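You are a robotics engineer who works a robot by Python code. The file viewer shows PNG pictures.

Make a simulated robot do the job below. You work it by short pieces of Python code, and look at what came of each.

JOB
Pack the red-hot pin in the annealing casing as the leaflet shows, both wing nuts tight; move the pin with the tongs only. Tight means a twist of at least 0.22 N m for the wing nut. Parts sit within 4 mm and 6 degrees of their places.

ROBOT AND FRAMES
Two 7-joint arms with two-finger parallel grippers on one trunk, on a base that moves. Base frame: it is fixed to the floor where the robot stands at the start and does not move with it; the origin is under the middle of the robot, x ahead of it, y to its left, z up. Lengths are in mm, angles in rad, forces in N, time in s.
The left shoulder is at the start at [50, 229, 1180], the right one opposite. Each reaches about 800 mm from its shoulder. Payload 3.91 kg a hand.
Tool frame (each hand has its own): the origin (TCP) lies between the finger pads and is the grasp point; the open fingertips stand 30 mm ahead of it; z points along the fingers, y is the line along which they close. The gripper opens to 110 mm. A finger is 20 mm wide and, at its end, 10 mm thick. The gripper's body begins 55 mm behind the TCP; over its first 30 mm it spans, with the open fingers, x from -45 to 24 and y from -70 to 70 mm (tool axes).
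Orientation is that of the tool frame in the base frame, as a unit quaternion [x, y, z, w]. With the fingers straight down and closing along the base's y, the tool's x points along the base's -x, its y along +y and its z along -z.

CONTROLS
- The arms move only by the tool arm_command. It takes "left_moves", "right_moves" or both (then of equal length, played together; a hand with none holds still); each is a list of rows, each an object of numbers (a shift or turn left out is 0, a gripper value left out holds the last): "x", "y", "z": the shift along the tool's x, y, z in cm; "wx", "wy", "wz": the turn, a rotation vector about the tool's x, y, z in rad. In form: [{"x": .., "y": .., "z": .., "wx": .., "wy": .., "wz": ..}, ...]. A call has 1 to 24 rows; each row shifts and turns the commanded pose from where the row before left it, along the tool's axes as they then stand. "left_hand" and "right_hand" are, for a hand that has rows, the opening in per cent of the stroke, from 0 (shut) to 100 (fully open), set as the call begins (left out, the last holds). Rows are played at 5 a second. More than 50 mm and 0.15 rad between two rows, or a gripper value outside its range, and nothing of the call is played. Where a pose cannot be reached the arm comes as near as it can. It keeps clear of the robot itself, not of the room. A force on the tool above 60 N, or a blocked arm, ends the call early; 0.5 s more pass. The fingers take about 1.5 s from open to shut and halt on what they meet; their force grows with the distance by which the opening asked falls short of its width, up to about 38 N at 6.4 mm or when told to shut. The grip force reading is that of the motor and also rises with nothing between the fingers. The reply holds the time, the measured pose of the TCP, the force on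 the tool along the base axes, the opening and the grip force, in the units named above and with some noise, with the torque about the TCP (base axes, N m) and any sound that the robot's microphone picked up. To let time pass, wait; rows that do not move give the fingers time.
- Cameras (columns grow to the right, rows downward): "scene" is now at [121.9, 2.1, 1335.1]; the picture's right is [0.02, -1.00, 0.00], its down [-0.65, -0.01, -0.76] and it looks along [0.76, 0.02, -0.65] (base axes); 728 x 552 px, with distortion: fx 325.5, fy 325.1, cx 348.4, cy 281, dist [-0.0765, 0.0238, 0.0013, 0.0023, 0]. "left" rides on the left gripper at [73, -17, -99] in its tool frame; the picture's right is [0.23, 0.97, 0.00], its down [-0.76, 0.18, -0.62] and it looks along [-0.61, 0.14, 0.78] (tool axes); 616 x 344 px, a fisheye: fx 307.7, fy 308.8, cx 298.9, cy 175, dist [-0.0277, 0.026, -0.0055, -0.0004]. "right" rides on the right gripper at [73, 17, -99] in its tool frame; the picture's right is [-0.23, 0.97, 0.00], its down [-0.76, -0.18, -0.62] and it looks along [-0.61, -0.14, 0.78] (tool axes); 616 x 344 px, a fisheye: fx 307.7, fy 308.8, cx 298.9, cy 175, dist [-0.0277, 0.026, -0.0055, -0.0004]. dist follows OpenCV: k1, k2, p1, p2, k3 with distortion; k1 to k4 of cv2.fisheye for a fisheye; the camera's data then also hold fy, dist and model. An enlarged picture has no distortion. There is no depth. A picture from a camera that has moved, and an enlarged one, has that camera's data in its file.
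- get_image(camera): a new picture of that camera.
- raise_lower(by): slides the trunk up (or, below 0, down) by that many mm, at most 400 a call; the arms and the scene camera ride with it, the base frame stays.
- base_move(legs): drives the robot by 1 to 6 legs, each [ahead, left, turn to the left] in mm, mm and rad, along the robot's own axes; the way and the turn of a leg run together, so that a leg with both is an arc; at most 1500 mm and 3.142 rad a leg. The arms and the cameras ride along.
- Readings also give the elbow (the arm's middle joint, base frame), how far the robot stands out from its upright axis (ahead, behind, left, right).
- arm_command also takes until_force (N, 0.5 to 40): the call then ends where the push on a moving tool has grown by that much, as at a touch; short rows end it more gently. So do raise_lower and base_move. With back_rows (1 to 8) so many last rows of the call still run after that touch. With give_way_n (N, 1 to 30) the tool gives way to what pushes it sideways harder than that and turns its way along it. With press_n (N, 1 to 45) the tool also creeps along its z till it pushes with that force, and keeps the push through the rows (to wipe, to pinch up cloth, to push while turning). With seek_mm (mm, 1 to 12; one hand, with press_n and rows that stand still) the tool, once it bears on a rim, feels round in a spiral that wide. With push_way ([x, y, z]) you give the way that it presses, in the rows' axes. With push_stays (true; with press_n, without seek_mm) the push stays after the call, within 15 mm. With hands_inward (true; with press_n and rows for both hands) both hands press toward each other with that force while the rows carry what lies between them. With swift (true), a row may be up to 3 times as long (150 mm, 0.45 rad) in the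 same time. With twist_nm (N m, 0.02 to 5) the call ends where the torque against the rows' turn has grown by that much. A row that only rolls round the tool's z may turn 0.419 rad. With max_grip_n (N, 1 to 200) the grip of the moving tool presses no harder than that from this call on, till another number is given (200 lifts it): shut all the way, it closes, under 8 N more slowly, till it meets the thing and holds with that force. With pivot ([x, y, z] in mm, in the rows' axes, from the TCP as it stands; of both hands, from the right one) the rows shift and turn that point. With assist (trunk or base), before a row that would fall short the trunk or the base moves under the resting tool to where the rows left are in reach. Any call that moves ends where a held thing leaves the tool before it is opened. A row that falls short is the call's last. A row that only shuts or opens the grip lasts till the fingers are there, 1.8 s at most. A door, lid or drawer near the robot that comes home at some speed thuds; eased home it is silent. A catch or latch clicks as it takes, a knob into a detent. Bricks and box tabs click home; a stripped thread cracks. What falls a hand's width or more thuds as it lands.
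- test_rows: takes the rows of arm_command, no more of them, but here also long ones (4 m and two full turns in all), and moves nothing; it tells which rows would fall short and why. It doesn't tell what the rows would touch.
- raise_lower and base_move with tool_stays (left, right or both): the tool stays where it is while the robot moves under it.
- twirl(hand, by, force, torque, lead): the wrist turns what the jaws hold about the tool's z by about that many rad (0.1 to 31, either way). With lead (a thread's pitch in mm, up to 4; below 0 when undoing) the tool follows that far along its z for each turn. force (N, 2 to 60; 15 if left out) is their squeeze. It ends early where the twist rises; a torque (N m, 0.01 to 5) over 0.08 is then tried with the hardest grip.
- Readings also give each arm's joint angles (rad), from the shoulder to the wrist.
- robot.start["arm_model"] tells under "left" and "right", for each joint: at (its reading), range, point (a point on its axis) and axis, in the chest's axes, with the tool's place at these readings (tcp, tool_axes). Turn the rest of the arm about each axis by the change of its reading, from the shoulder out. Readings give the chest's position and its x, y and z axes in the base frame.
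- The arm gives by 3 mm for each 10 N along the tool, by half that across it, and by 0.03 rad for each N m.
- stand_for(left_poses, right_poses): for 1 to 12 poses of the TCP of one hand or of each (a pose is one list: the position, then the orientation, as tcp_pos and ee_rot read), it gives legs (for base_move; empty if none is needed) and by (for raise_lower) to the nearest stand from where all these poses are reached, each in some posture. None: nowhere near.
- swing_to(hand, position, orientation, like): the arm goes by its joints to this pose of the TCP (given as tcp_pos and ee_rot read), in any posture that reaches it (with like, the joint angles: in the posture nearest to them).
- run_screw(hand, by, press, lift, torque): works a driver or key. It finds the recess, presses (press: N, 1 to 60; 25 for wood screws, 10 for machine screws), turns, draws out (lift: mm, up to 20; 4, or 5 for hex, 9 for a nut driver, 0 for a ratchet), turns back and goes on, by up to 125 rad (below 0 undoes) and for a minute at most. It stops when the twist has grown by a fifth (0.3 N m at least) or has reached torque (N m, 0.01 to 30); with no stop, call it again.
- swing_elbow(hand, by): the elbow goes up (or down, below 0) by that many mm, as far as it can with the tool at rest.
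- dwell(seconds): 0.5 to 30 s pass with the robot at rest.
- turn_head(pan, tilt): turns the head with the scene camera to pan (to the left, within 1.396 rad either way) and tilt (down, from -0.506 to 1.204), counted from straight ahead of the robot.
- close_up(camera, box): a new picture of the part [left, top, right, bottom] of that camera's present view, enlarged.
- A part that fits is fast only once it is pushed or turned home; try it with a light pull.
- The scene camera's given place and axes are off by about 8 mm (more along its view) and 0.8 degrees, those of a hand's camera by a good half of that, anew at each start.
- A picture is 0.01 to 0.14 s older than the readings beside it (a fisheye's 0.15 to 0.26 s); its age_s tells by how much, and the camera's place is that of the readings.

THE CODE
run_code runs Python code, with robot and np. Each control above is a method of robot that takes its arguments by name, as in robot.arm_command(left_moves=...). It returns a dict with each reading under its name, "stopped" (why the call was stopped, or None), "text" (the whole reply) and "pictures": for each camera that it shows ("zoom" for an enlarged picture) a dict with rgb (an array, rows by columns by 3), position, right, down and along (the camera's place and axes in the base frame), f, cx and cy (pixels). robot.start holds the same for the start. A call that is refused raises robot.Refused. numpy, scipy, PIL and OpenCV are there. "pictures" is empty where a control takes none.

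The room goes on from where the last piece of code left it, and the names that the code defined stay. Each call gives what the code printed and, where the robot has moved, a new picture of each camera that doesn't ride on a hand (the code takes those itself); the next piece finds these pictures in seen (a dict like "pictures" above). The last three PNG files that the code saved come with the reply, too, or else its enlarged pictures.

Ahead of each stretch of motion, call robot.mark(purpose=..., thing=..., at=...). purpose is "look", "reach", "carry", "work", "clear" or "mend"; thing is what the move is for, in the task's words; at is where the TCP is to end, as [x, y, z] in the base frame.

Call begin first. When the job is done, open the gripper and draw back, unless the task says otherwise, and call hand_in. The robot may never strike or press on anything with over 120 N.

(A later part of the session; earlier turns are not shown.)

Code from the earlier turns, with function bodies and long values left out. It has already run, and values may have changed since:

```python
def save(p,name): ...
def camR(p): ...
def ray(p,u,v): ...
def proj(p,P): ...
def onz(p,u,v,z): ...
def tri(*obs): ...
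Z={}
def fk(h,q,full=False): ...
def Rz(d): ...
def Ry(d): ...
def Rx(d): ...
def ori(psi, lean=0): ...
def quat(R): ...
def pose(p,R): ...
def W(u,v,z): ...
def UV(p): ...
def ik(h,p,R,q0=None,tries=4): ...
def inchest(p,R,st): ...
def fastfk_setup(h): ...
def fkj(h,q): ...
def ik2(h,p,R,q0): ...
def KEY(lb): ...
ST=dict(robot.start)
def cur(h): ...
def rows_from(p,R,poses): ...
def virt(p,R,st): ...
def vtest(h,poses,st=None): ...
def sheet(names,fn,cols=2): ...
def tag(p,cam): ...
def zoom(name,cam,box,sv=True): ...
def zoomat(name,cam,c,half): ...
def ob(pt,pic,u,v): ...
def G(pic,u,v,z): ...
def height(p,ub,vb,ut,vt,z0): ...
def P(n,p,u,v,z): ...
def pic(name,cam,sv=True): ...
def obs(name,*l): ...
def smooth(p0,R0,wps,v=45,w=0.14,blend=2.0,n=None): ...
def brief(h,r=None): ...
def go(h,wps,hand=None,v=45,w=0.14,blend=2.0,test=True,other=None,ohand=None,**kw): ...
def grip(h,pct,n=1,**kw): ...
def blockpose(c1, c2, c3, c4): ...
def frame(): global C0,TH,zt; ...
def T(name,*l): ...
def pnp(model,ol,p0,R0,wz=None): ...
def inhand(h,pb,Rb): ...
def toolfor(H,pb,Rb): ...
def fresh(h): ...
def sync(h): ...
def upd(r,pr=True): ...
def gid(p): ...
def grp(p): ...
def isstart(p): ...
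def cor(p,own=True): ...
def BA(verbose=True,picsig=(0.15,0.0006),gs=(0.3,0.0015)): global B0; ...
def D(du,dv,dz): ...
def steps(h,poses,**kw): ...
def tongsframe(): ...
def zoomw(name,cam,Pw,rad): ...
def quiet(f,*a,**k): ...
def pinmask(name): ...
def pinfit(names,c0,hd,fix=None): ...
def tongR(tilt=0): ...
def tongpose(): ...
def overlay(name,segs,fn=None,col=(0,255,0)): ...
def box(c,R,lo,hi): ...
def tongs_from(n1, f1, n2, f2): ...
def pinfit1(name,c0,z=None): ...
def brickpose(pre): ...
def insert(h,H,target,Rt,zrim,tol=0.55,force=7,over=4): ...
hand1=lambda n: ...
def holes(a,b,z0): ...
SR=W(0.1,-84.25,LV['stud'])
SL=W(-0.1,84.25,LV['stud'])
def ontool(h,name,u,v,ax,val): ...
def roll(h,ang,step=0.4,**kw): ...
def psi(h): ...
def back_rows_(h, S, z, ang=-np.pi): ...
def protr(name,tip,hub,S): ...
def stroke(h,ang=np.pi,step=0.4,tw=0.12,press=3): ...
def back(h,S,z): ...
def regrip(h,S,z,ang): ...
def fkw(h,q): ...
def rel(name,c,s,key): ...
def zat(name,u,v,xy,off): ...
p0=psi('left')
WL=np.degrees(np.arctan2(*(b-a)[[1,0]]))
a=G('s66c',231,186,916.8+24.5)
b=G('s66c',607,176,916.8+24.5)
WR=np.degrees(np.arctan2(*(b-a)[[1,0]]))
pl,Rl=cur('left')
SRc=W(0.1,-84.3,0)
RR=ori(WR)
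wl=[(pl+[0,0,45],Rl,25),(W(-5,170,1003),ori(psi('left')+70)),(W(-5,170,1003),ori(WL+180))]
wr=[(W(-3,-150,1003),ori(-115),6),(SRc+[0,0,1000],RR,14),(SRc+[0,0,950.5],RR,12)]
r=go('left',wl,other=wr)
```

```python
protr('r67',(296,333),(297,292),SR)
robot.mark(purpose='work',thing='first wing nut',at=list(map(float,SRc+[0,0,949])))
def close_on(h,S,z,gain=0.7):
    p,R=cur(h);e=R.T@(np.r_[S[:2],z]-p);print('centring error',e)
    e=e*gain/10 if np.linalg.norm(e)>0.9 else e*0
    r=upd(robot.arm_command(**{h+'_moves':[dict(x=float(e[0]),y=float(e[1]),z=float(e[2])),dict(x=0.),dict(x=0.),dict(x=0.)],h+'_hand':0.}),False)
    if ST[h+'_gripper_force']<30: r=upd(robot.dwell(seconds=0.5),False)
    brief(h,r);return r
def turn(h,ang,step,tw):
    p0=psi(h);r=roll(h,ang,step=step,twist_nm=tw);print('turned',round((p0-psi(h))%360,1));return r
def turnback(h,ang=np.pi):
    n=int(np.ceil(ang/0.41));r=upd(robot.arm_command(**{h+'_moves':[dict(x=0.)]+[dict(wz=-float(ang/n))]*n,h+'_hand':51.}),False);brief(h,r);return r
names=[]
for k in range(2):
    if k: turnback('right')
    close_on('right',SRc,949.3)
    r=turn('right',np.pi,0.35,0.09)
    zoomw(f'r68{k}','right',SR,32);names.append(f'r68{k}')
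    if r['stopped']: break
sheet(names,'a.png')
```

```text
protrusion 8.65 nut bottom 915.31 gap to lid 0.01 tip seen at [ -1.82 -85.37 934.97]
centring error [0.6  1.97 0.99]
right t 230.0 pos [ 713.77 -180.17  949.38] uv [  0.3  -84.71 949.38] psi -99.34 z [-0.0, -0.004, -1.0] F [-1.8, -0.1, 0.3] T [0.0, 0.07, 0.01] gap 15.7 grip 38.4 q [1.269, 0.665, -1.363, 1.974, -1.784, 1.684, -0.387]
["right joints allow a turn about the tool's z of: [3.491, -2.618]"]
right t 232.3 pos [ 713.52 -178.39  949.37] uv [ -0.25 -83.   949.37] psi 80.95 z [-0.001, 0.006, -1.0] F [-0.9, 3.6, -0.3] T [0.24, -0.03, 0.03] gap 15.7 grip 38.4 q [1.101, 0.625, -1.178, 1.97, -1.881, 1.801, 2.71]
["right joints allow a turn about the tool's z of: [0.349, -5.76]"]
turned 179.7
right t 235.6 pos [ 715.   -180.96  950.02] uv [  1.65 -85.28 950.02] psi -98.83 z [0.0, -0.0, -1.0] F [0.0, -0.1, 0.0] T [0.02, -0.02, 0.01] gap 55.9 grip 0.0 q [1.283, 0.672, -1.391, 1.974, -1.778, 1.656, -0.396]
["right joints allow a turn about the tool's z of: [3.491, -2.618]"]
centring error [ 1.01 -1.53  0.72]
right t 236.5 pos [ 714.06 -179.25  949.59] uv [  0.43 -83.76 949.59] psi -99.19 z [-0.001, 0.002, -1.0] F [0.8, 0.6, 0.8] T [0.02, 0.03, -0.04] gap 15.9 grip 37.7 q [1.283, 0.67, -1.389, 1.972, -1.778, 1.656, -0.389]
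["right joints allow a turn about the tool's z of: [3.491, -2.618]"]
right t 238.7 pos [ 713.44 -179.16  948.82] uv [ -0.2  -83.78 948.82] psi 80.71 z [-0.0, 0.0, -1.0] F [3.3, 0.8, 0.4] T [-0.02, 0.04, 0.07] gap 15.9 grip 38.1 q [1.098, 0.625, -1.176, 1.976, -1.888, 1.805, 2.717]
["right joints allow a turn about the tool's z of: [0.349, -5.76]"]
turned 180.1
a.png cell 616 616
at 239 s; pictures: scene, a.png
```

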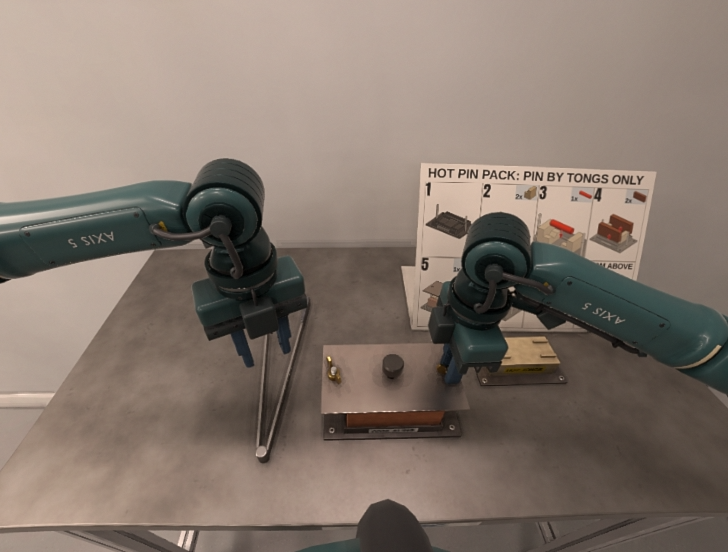

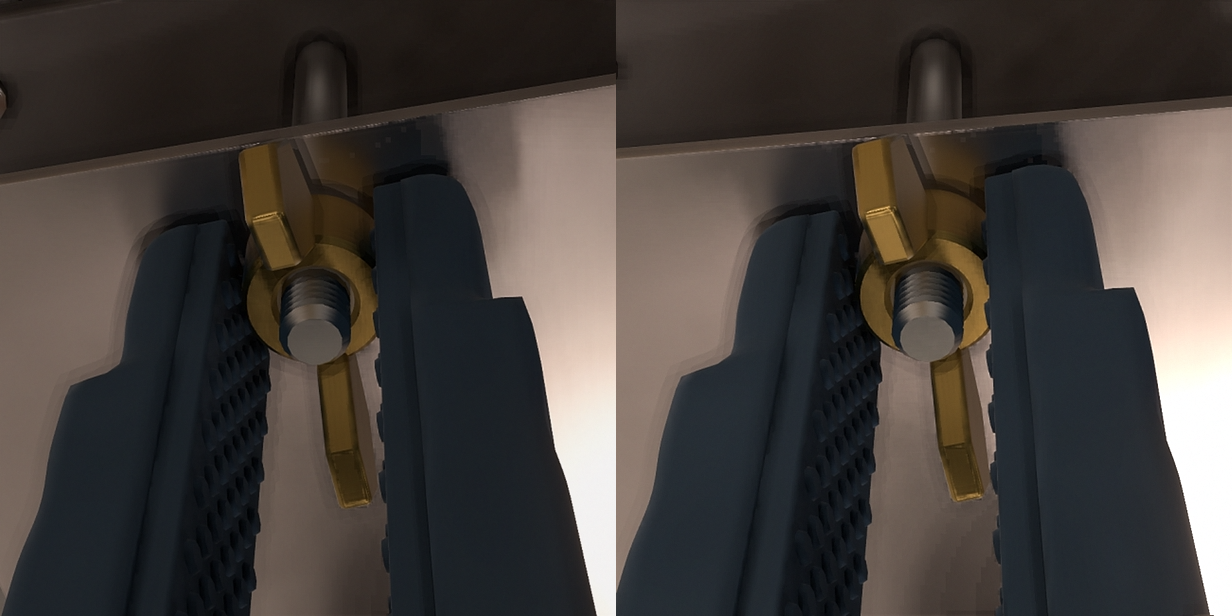

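```python
protr('r681',(927-616,340),(925-616,295),SR)
names=[]
for k in range(2):
    turnback('right')
    close_on('right',SRc,949.3)
    r=turn('right',np.pi,0.2 if k==0 else 0.135,0.08)
    zoomw(f'r69{k}','right',SR,32);names.append(f'r69{k}')
    if r['stopped']: break
zoomw('s69a','scene',W(-55,92,900),30);zoomw('s69b','scene',W(-55,-92,900),30)
sheet(['s69a','s69b']+names,'a.png')
```

```text
protrusion 9.47 nut bottom 914.49 gap to lid -0.81 tip seen at [  0.49 -81.83 934.97]
right t 241.6 pos [ 713.51 -178.71  949.16] uv [ -0.21 -83.32 949.16] psi -99.12 z [-0.003, -0.002, -1.0] F [-0.4, 0.1, -0.8] T [-0.02, 0.03, 0.01] gap 55.9 grip 0.0 q [1.285, 0.667, -1.395, 1.972, -1.777, 1.658, -0.387]
["right joints allow a turn about the tool's z of: [3.491, -2.618]"]
centring error [-0.98  0.29 -0.14]
right t 243.2 pos [ 713.76 -180.11  948.93] uv [  0.28 -84.66 948.93] psi -99.11 z [-0.004, -0.0, -1.0] F [1.8, -0.4, 0.2] T [-0.01, -0.05, -0.01] gap 15.6 grip 37.9 q [1.283, 0.668, -1.393, 1.97, -1.777, 1.658, -0.391]
["right joints allow a turn about the tool's z of: [3.491, -2.618]"]
right t 247.6 pos [ 713.05 -179.29  947.85] uv [ -0.56 -83.97 947.85] psi 80.55 z [0.003, 0.001, -1.0] F [3.0, 3.2, -0.1] T [0.04, 0.01, 0.03] gap 15.6 grip 38.3 q [1.091, 0.625, -1.166, 1.976, -1.89, 1.81, 2.716]
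["right joints allow a turn about the tool's z of: [0.349, -5.76]"]
turned 180.3
right t 250.9 pos [ 712.55 -180.69  947.58] uv [ -0.81 -85.44 947.58] psi -98.94 z [0.003, -0.005, -1.0] F [-0.5, -0.2, -0.3] T [-0.01, 0.0, 0.02] gap 55.7 grip 0.1 q [1.318, 0.675, -1.438, 1.977, -1.766, 1.627, -0.384]
["right joints allow a turn about the tool's z of: [3.491, -2.618]"]
centring error [ 1.11  0.93 -1.72]
right t 251.9 pos [ 713.49 -178.16  951.95] uv [ -0.32 -82.78 951.95] psi -99.13 z [0.002, -0.003, -1.0] F [-0.5, 0.8, 0.7] T [-0.01, -0.04, 0.0] gap 15.9 grip 38.4 q [1.319, 0.674, -1.435, 1.976, -1.765, 1.628, -0.38]
["right joints allow a turn about the tool's z of: [3.491, -2.618]"]
right t 253.8 pos [ 714.03 -179.5   949.9 ] uv [  0.44 -84.01 949.9 ] psi -142.88 z [-0.0, -0.0, -1.0] F [-0.1, -0.5, -0.2] T [-0.02, -0.01, -0.07] gap 15.9 grip 38.0 q [1.276, 0.667, -1.382, 1.972, -1.782, 1.663, 0.374]
STOPPED stopped in row 7 (right hand): the torque grew by the amount asked; the commanded pose is now the measured one
["right joints allow a turn about the tool's z of: [2.618, -3.316]", 'stopped in row 7 (right hand): the torque grew by the amount asked; the commanded pose is now the measured one']
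turned 43.8
a.png cell 728 616
at 254 s; pictures: scene, a.png
```

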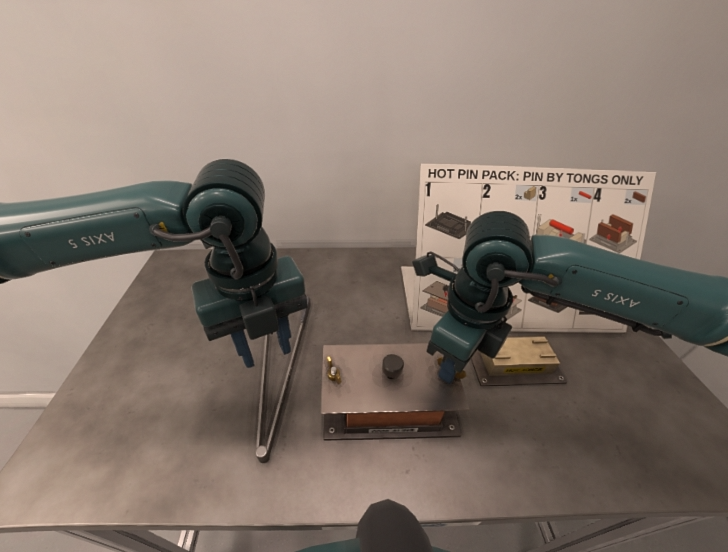

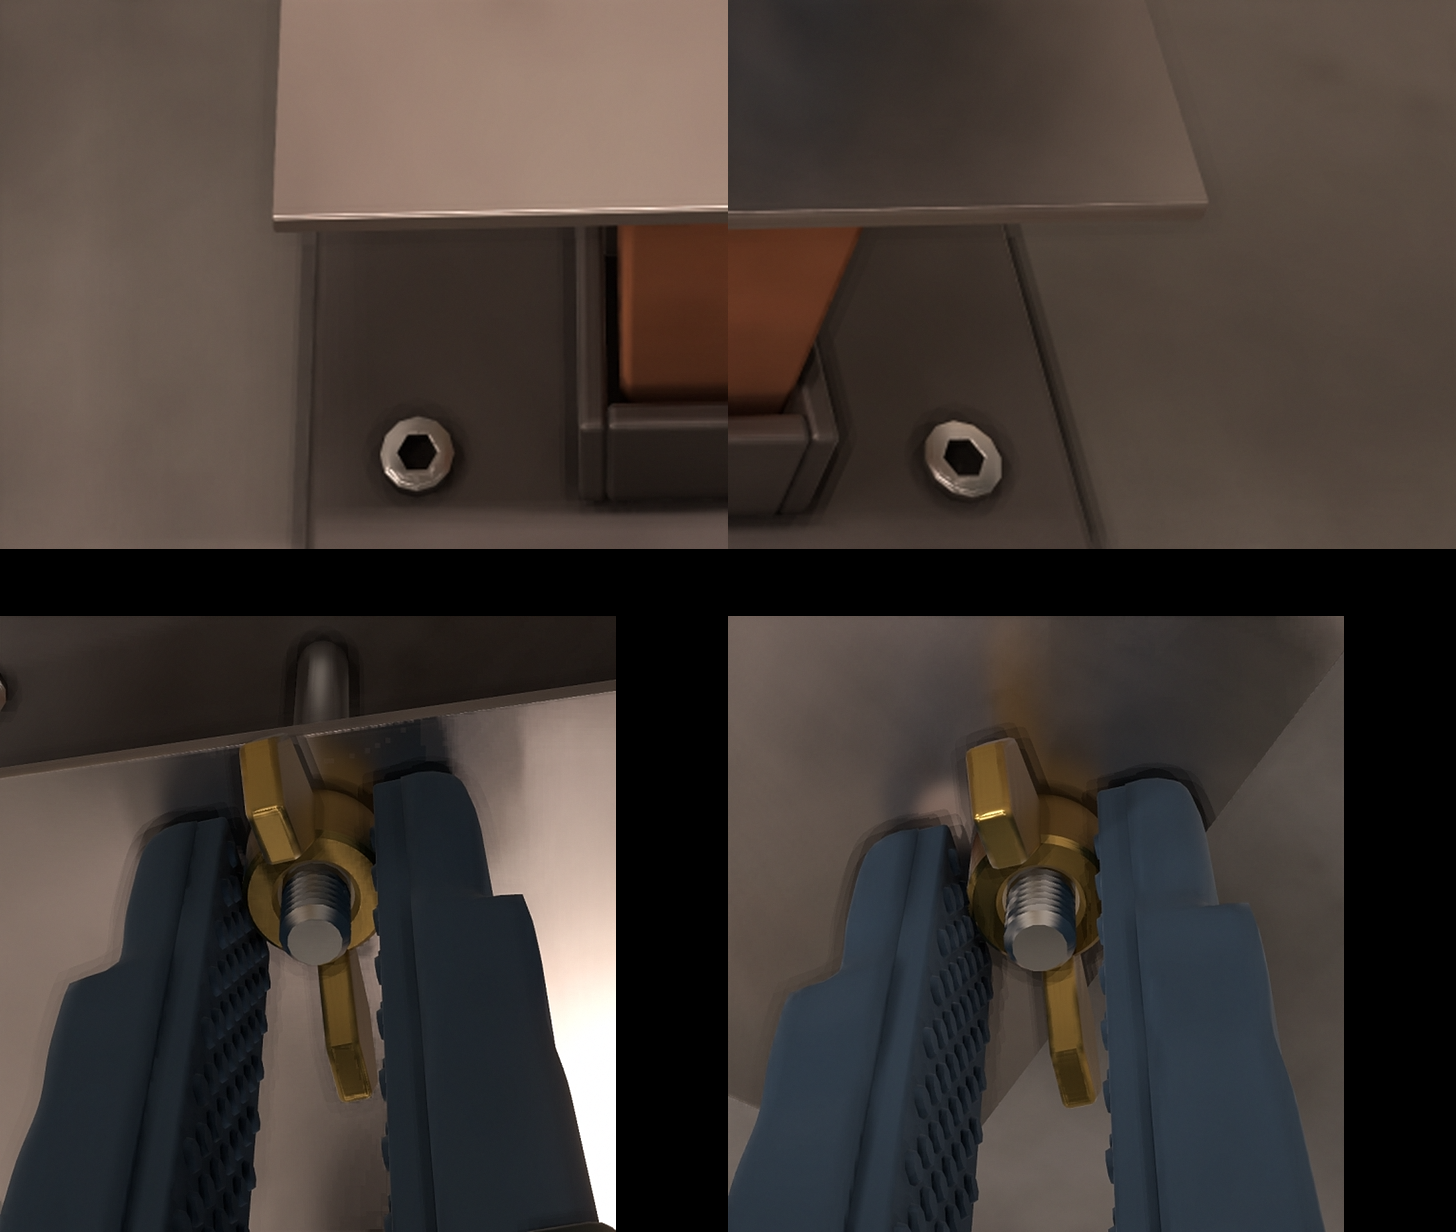

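```python
print(ST.keys())
print(cur('right'),cur('left'))
```

```text
dict_keys(['stopped', 'text', 'time_s', 'left_tcp_pos', 'left_ee_rot', 'left_wrist_force', 'left_wrist_torque', 'left_finger_gap', 'left_gripper_force', 'left_joint angles', 'left_elbow', 'right_tcp_pos', 'right_ee_rot', 'right_wrist_force', 'right_wrist_torque', 'right_finger_gap', 'right_gripper_force', 'right_joint angles', 'right_elbow', 'trunk travel left (down, up)', 'robot x, y, heading', 'stands out', 'chest position', 'chest axes', 'head pan, tilt', 'pictures', 'arm_model', "left joints allow a turn about the tool's z of", 'left_mean force', 'right_mean force', 'every row is in reach', 'stopped in row 7 (left hand)', "right joints allow a turn about the tool's z of", 'stopped in row 6 (left hand)', 'stopped in row 4 (left hand)', 'stopped in row 5 (left hand)', 'stopped in row 5 (right hand)', 'stopped in row 3 (right hand)', 'stopped in row 4 (right hand)', 'stopped in row 15 (left hand)', 'stopped in row 7 (right hand)'])
(array([ 714.03, -179.5 ,  949.9 ]), array([[ 0.8,  0.6, -0. ],
       [ 0.6, -0.8, -0. ],
       [-0. ,  0. , -1. ]])) (array([ 753.86,   72.45, 1004.7 ]), array([[ 0.97,  0.26,  0.  ],
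       [ 0.26, -0.97, -0.  ],
       [ 0.  ,  0.  , -1.  ]]))
at 254 s; pictures: none, as the robot has not moved
```

```python
r=upd(robot.dwell(seconds=0.5),False);brief('right',r)
robot.mark(purpose='work',thing='first wing nut',at=[float(x) for x in cur('right')[0]])
p0=psi('right')
r=upd(robot.arm_command(right_moves=[dict(wz=0.05)]*24,twist_nm=0.38),False);brief('right',r);print(r['text'][-900:])
print('turned',round((p0-psi('right'))%360,1))
zoomw('lc','scene',W(-55,92,900),30);zoomw('rc','scene',W(-55,-92,900),30);pic('rh','right',False)
sheet(['lc','rc','rh'],'a.png')
```

```text
right t 254.3 pos [ 713.98 -179.51  949.9 ] uv [  0.4  -84.03 949.9 ] psi -142.8 z [0.0, -0.0, -1.0] F [-0.1, 0.1, -1.1] T [0.0, -0.02, -0.11] gap 15.9 grip 38.5 q [1.276, 0.667, -1.382, 1.972, -1.782, 1.663, 0.372]
right t 261.3 pos [ 713.7  -179.66  949.74] uv [  0.15 -84.22 949.74] psi 162.92 z [-0.002, 0.002, -1.0] F [1.2, 1.2, -0.2] T [-0.09, 0.06, -0.1] gap 15.9 grip 37.6 q [1.216, 0.656, -1.312, 1.969, -1.812, 1.709, 1.306]
STOPPED stopped in row 20 (right hand): the torque grew by the amount asked; the commanded pose is now the measured one
["right joints allow a turn about the tool's z of: [1.745, -4.189]", 'stopped in row 20 (right hand): the torque grew by the amount asked; the commanded pose is now the measured one']
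left_gripper_force: 0.1
left_joint angles: [1.48, 0.712, -1.445, 2.08, -1.6, 1.66, 1.88]
left_elbow: [749.9, 371.4, 1170.7]
right_tcp_pos: [712.8, -177.5, 949.8]
right_ee_rot: [0.989, -0.148, -0.002, -0.001]
right_wrist_force: [1.2, 1.2, -0.2]
right_wrist_torque: [-0.09, 0.06, -0.1]
right_finger_gap: 15.9
right_gripper_force: 37.6
right_joint angles: [1.216, 0.656, -1.312, 1.969, -1.812, 1.709, 1.306]
right_elbow: [539.4, -419.6, 1100.4]
right joints allow a turn about the tool's z of: [1.745, -4.189]
trunk travel left (down, up): [-408.0, 95.0]
robot x, y, heading: [352.7, 41.5, -0.255]
stands out: [502.0, 295.0, 478.0, 467.0]
chest position: [354.4, 43.8, 1186.7]
chest axes: [[0.9681, -0.2508, 0.0], [0.2508, 0.9681, -0.0001], [0.0, 0.0001, 1.0]]
head pan, tilt: [0.049, 0.723]
stopped in row 20 (right hand): the torque grew by the amount asked; the commanded pose is now the measured one
turned 54.3
a.png cell 728 549
at 261 s; pictures: scene, a.png
```

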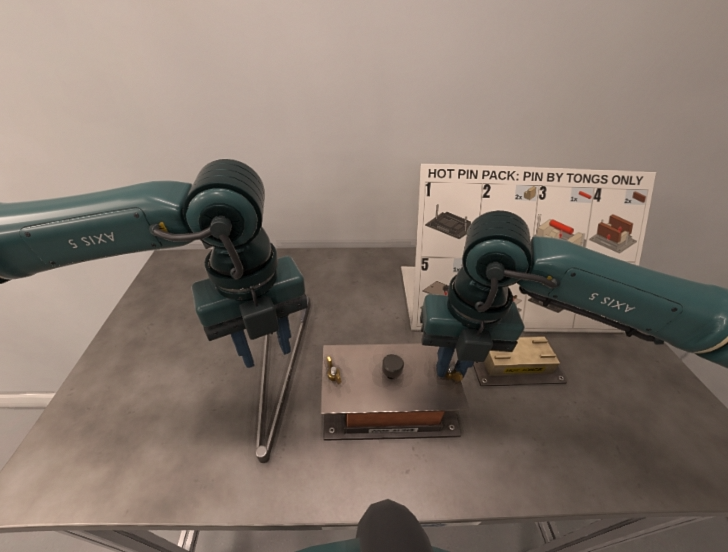

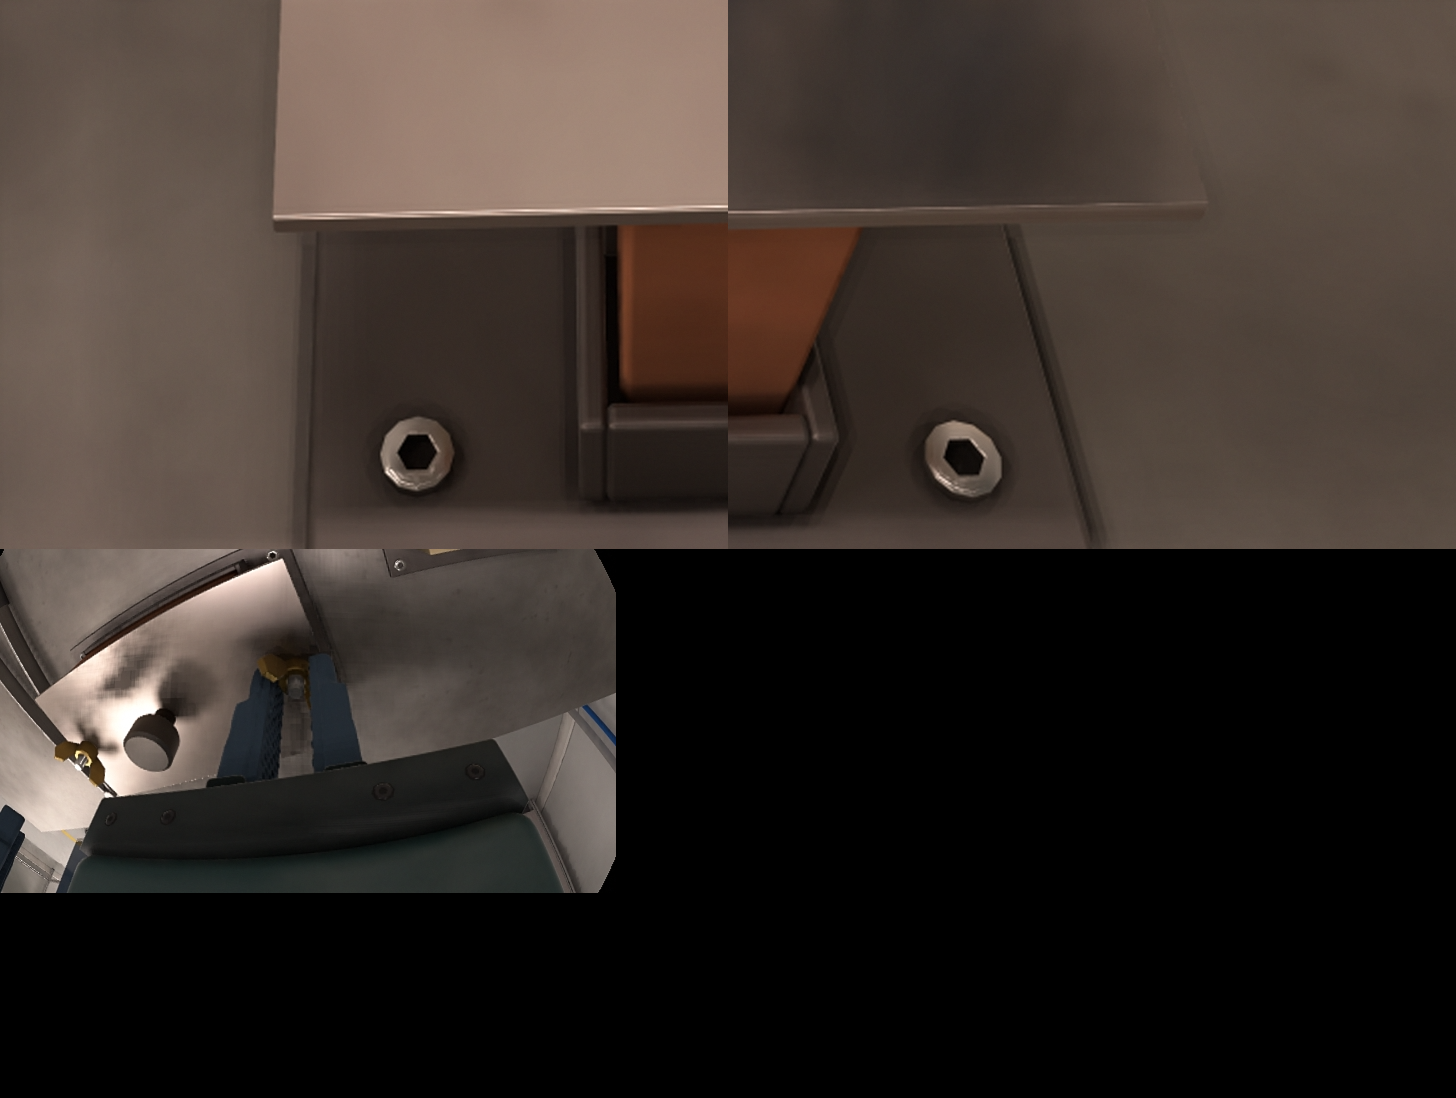

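```python
p,R=cur('right')
zoomw('n1','right',np.r_[p[:2],930],35);zoomw('n2','scene',np.r_[p[:2],930],35);zoomw('n3','left',np.r_[p[:2],930],35)
sheet(['n1','n2','n3'],'a.png')
```

```text
a.png cell 728 616
at 261 s; pictures: a.png
```

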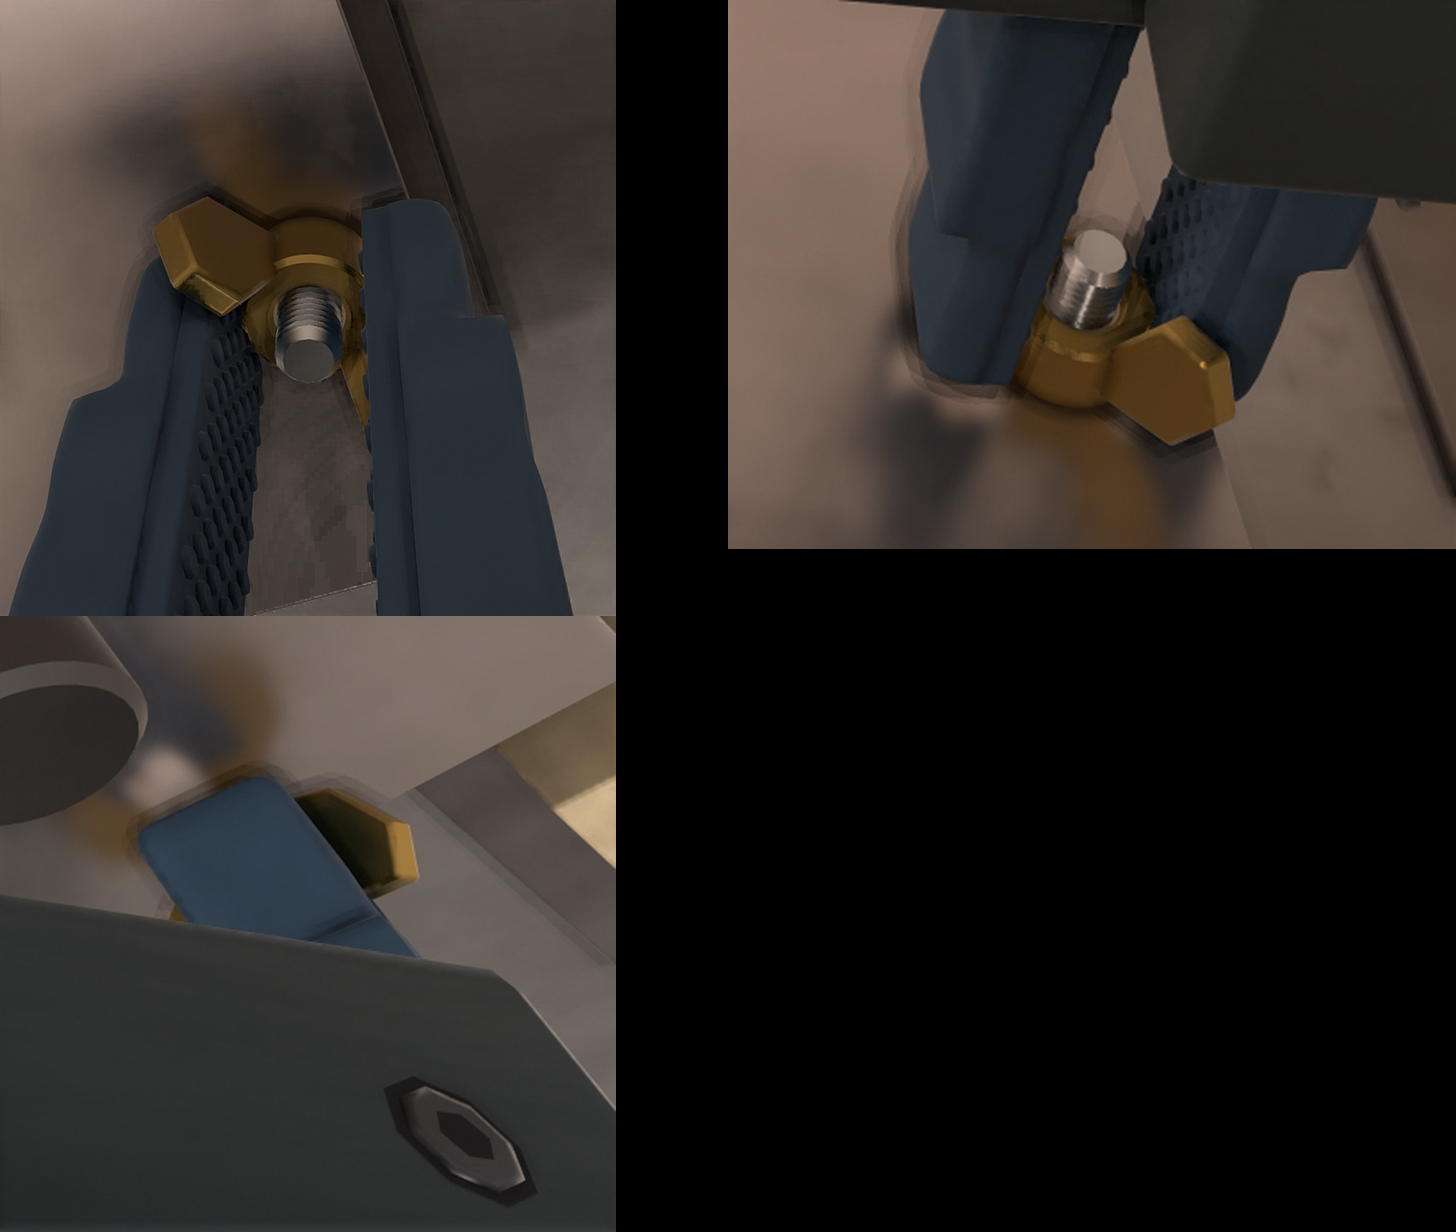

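```python
def nudge(h,a):
    p0=psi(h)
    r=upd(robot.arm_command(**{h+'_moves':[dict(wz=float(a)),dict(x=0.),dict(x=0.)]}),False)
    print('t',ST['time_s'],'turned',round((p0-psi(h)+180)%360-180,2),'T',ST[h+'_wrist_torque'],'F',ST[h+'_wrist_force'],'gap',ST[h+'_finger_gap'],r['stopped'],[l for l in r['text'].split('\n') if 'sound' in l or 'heard' in l or 'crack' in l])
    return ST[h+'_wrist_torque'][2]
for i in range(4):
    t=nudge('right',0.025)
    if t>0.31: break
p,R=cur('right')
zoomw('n1','right',np.r_[p[:2],930],35);zoomw('n2','scene',np.r_[p[:2],930],35)
zoomw('lc','scene',W(-55,92,900),30);zoomw('rc','scene',W(-55,-92,900),30)
sheet(['n1','n2','lc','rc'],'a.png')
```

```text
t 261.9 turned 0.31 T [-0.06, 0.02, 0.29] F [-0.3, -0.6, -0.2] gap 15.9 None []
t 262.6 turned 1.42 T [0.01, -0.05, 0.36] F [-0.2, 0.1, 0.2] gap 15.9 None []
a.png cell 728 616
at 263 s; pictures: scene, a.png
```

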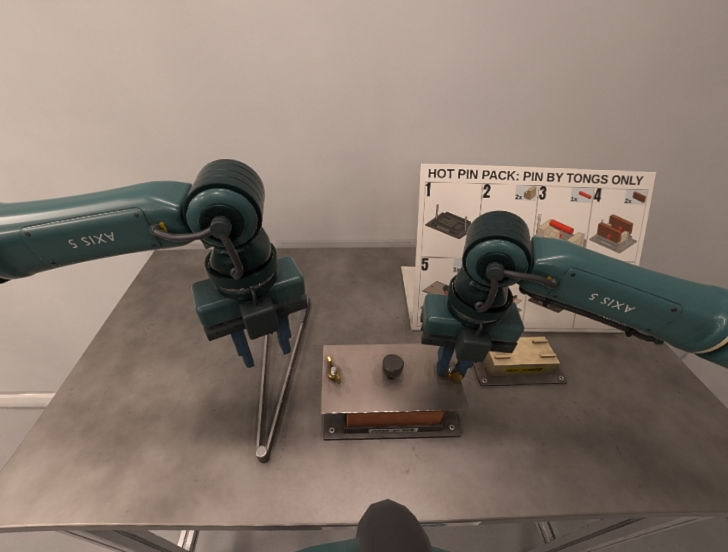

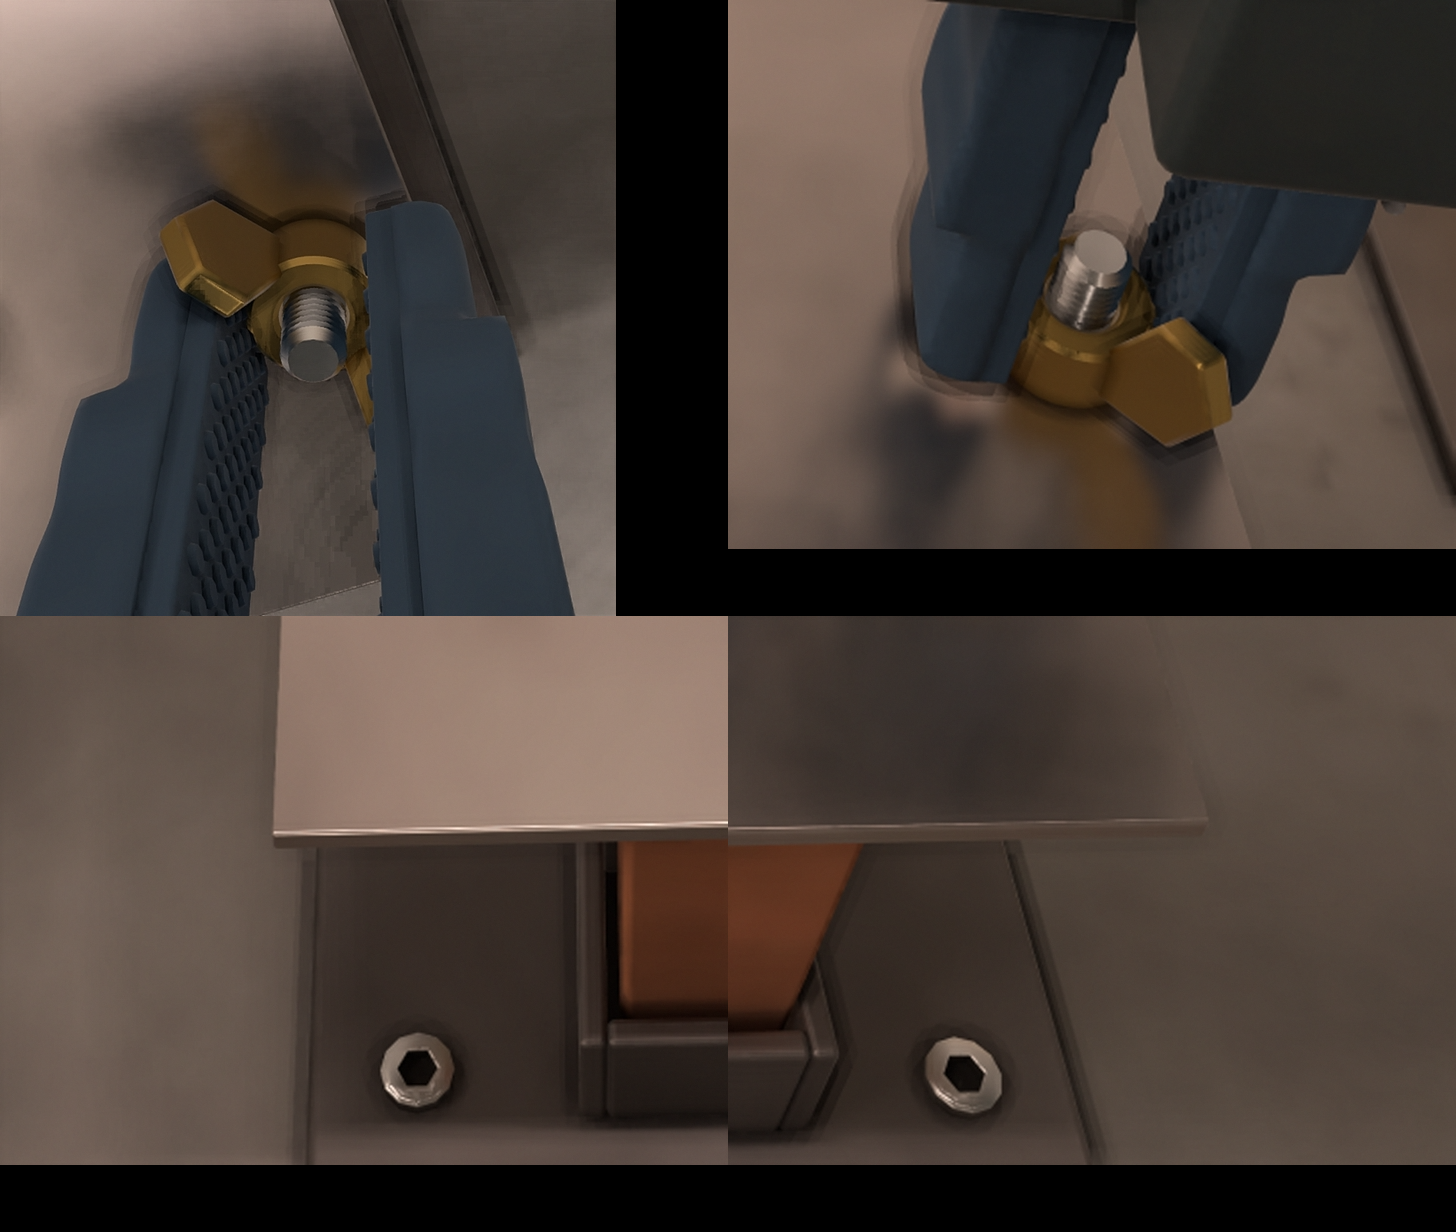

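```python
fin_r=W(-20,-200,1020)
robot.mark(purpose='clear',thing='first wing nut',at=[float(x) for x in fin_r])
grip('right',32)
pr,Rr=cur('right');pl,Rl=cur('left')
print('psi',psi('right'),psi('left'),WL)
zoomw('l1','scene',W(0,84.25,930),35);zoomw('l2','left',W(0,84.25,930),35);zoomw('n1','right',np.r_[pr[:2],930],35);zoomw('n2','scene',np.r_[pr[:2],930],35)
sheet(['l1','l2','n1','n2'],'a.png')
```

```text
right t 263.2 pos [ 713.82 -179.87  950.13] uv [  0.3  -84.41 950.13] psi 160.54 z [-0.002, -0.0, -1.0] F [-0.3, 0.4, -0.2] T [0.01, -0.01, -0.02] gap 34.7 grip 0.0 q [1.213, 0.656, -1.311, 1.97, -1.813, 1.712, 1.346]
["right joints allow a turn about the tool's z of: [1.745, -4.363]"]
psi 160.5441698937053 -164.9449124728993 14.989367347947596
a.png cell 728 616
at 263 s; pictures: scene, a.png
```

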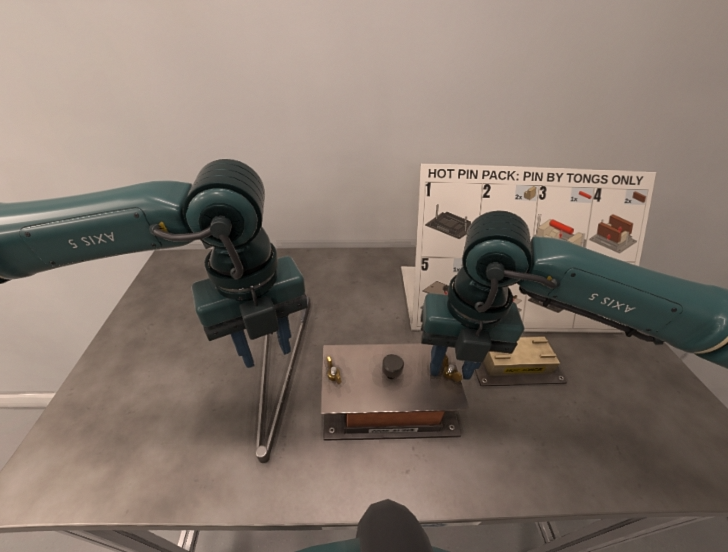

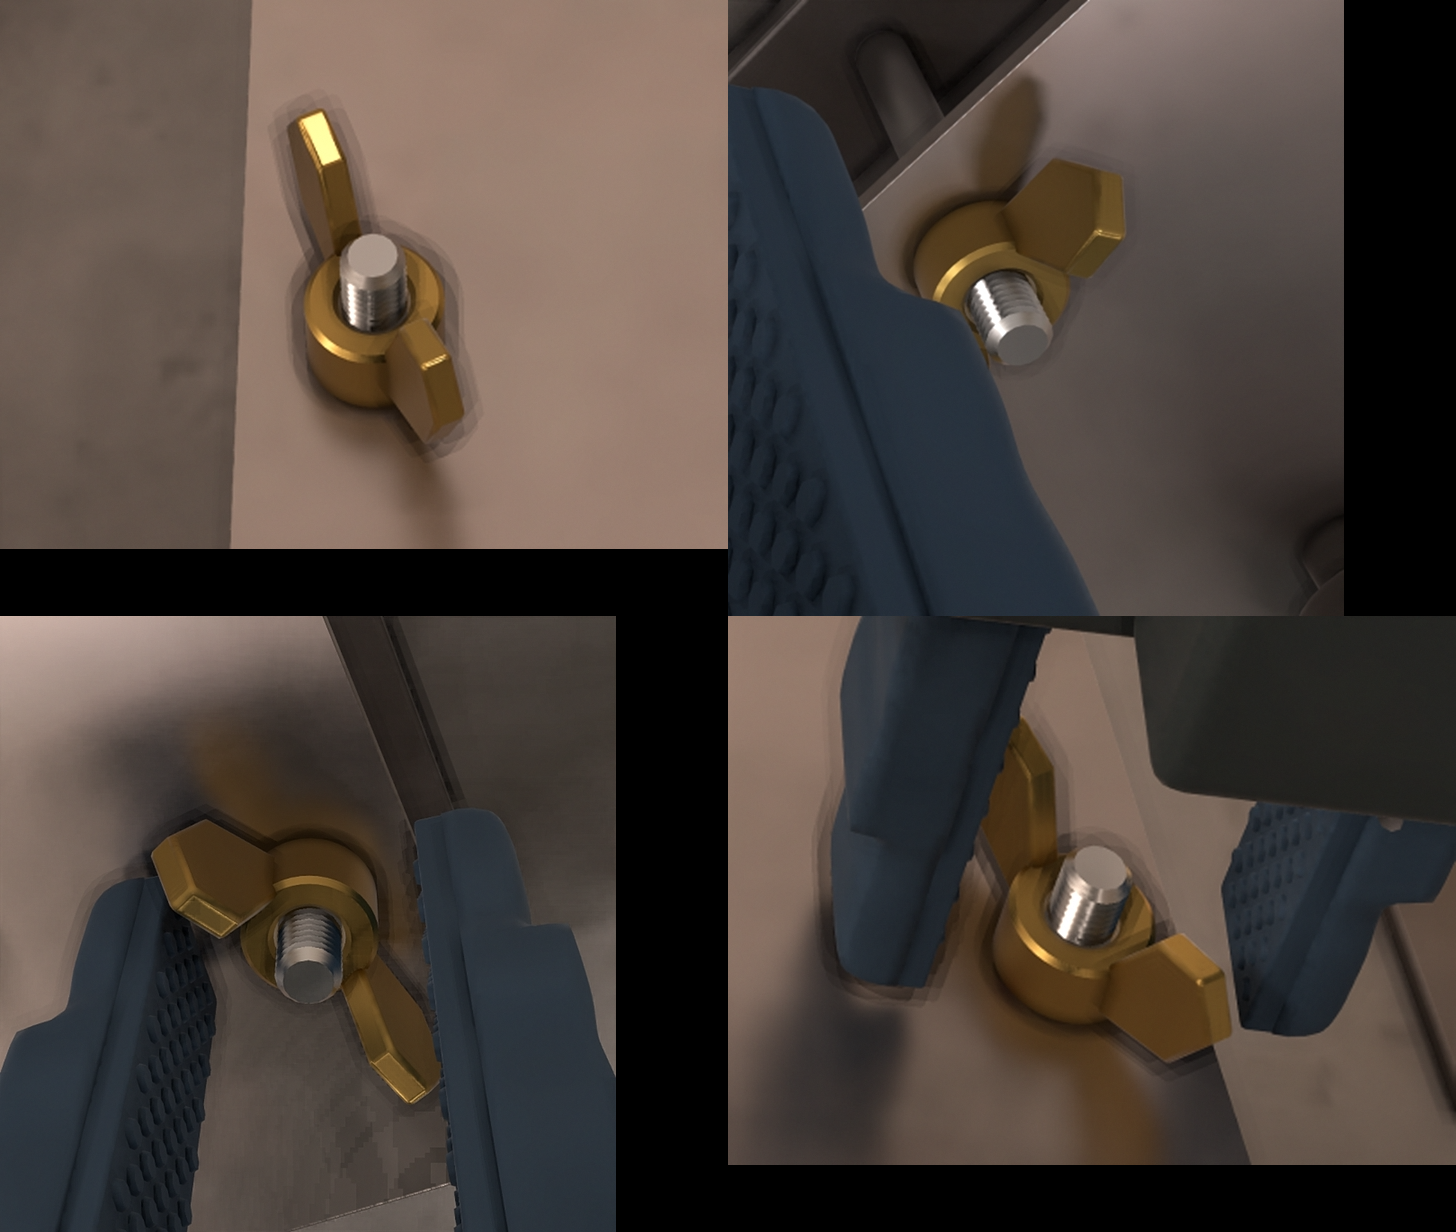

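```python
pr,Rr=cur('right');pl,Rl=cur('left')
tgt=W(-0.4,84.6,949.8);Rt=ori(WL+180-15,0)
print(np.round(Rt,2),np.round(Rl,2))
robot.mark(purpose='reach',thing='second wing nut',at=[float(x) for x in tgt])
r=go('left',[(W(-2,135,1003),Rl),(W(-0.4,84.6,998),Rt),(W(-0.4,84.6,975),Rt,25),(tgt,Rt,20)],
     other=[(np.r_[pr[:2],995],Rr,30),(W(-5,-140,1015),Rr),(fin_r,Rr)])
p,R=cur('left')
zoomw('l1','scene',W(0,84.25,930),35);zoomw('l2','left',W(0,84.25,930),35);zoomw('n2','scene',W(0,-84.25,930),35)
sheet(['l1','l2','n2'],'a.png')
```

```text
[[ 1. -0.  0.]
 [-0. -1.  0.]
 [ 0.  0. -1.]] [[ 0.97  0.26  0.  ]
 [ 0.26 -0.97 -0.  ]
 [ 0.    0.   -1.  ]]
rows 7
left t 265.1 pos [742.06 -13.64 950.59] uv [ -0.77  84.2  950.59] psi 179.84 z [0.001, 0.002, -1.0] F [-0.3, -0.1, 0.2] T [0.05, -0.01, 0.0] gap 37.8 grip 0.1 q [1.417, 0.419, -1.532, 1.887, -1.71, 1.592, 1.716]
["left joints allow a turn about the tool's z of: [4.712, -1.222]", "right joints allow a turn about the tool's z of: [1.745, -4.014]"]
right t 265.1 pos [ 671.67 -290.92 1018.52] uv [ -21.91 -201.09 1018.52] psi 160.53 z [-0.003, 0.001, -1.0] F [-0.3, 0.4, 0.4] T [-0.01, 0.01, 0.02] gap 34.7 grip 0.1 q [1.337, 1.03, -1.197, 2.087, -1.587, 1.78, 1.119]
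a.png cell 728 616
at 265 s; pictures: scene, a.png
```

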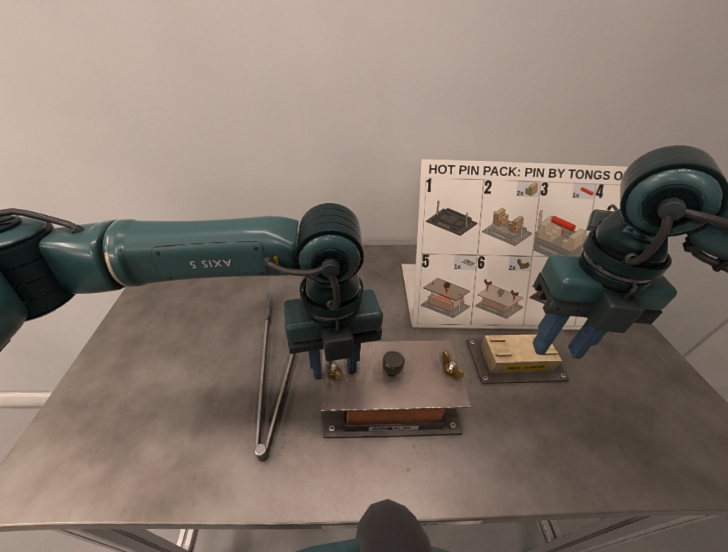

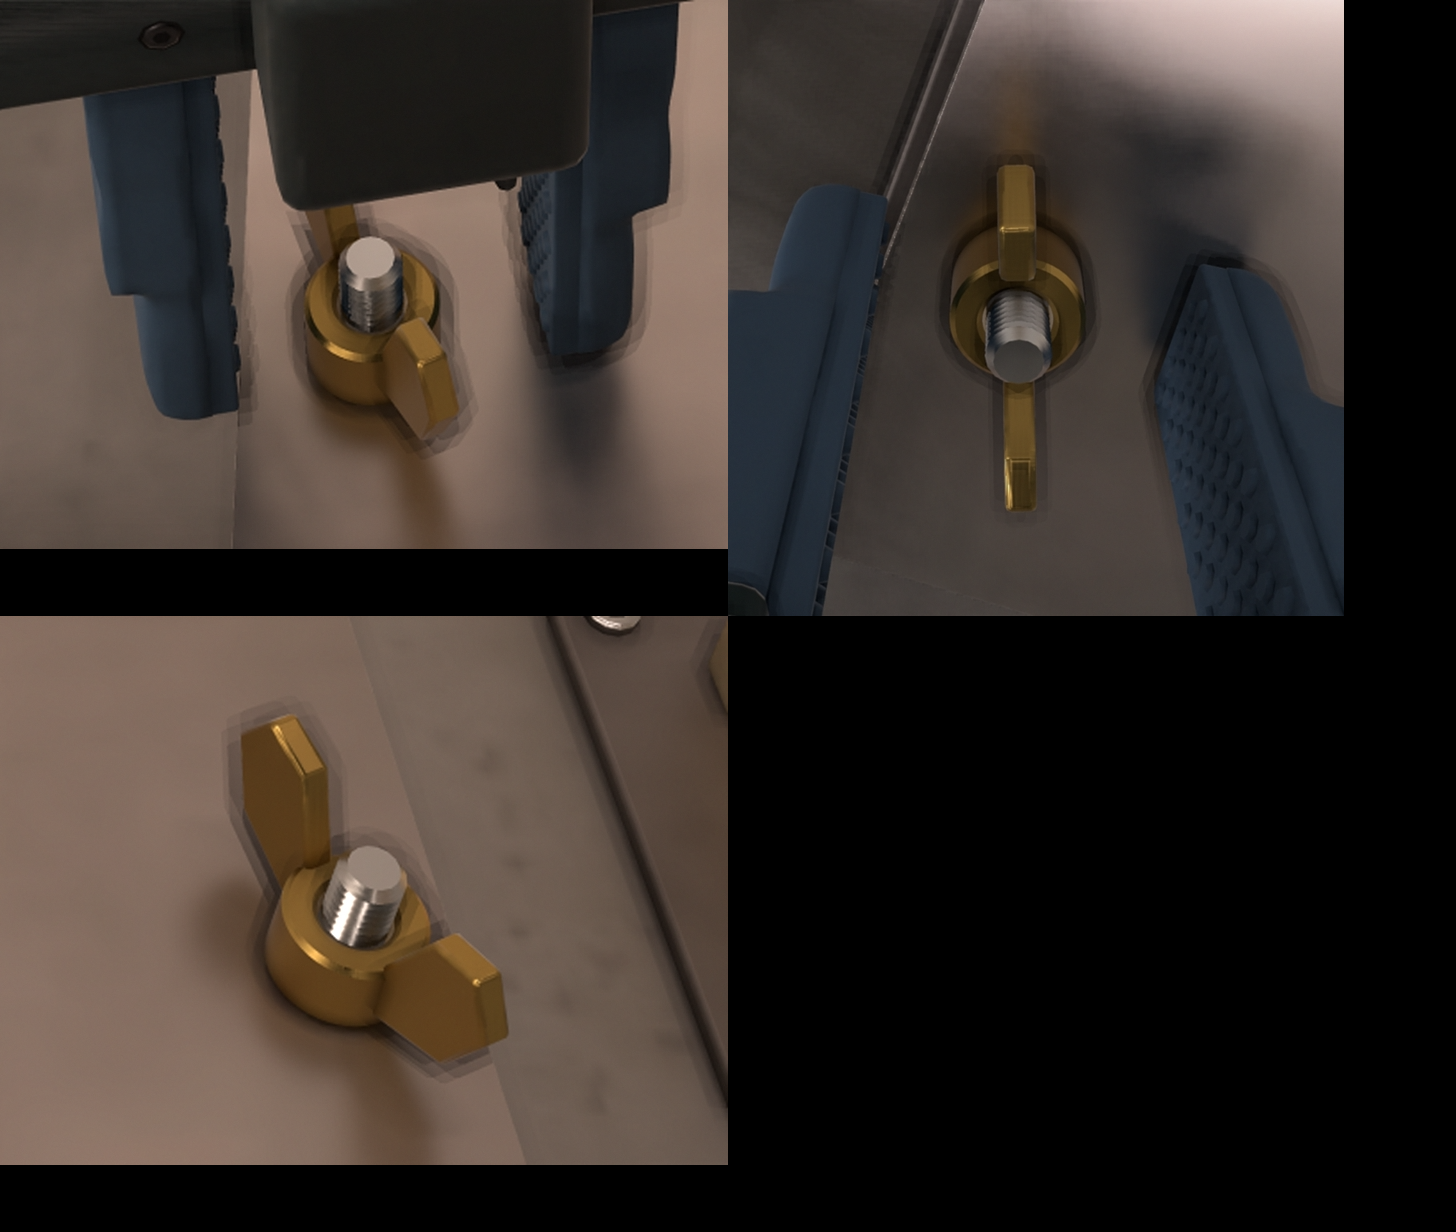

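```python
robot.mark(purpose='work',thing='second wing nut',at=[float(x) for x in W(-0.4,84.6,949.8)])
close_on('left',W(-0.4,84.6,0),949.8)
p0=psi('left')
r=upd(robot.arm_command(left_moves=[dict(wz=0.07)]*24,twist_nm=0.27),False);brief('left',r)
print('turned',round((p0-psi('left'))%360,1))
zoomw('l1','scene',W(0,84.25,930),35);zoomw('l2','left',W(0,84.25,930),35)
zoomw('lc','scene',W(-55,92,900),30);zoomw('rc','scene',W(-55,-92,900),30)
sheet(['l1','l2','lc','rc'],'a.png')
```

```text
centring error [ 0.43 -0.33  0.79]
left t 266.4 pos [742.56 -13.38 950.13] uv [ -0.32  84.54 950.13] psi 179.97 z [0.001, 0.001, -1.0] F [-0.1, 1.5, 0.1] T [0.05, 0.02, 0.04] gap 15.7 grip 38.4 q [1.417, 0.422, -1.532, 1.888, -1.71, 1.593, 1.714]
["left joints allow a turn about the tool's z of: [4.712, -1.222]"]
left t 270.8 pos [742.26 -12.18 950.07] uv [ -0.83  85.67 950.07] psi 142.31 z [0.002, -0.003, -1.0] F [0.9, -1.2, 0.2] T [0.03, -0.02, -0.21] gap 16.0 grip 38.0 q [1.435, 0.426, -1.553, 1.895, -1.702, 1.571, 1.063]
STOPPED stopped in row 10 (left hand): the torque grew by the amount asked; the commanded pose is now the measured one
["left joints allow a turn about the tool's z of: [4.014, -1.92]", 'stopped in row 10 (left hand): the torque grew by the amount asked; the commanded pose is now the measured one']
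turned 37.7
a.png cell 728 616
at 271 s; pictures: scene, a.png
```

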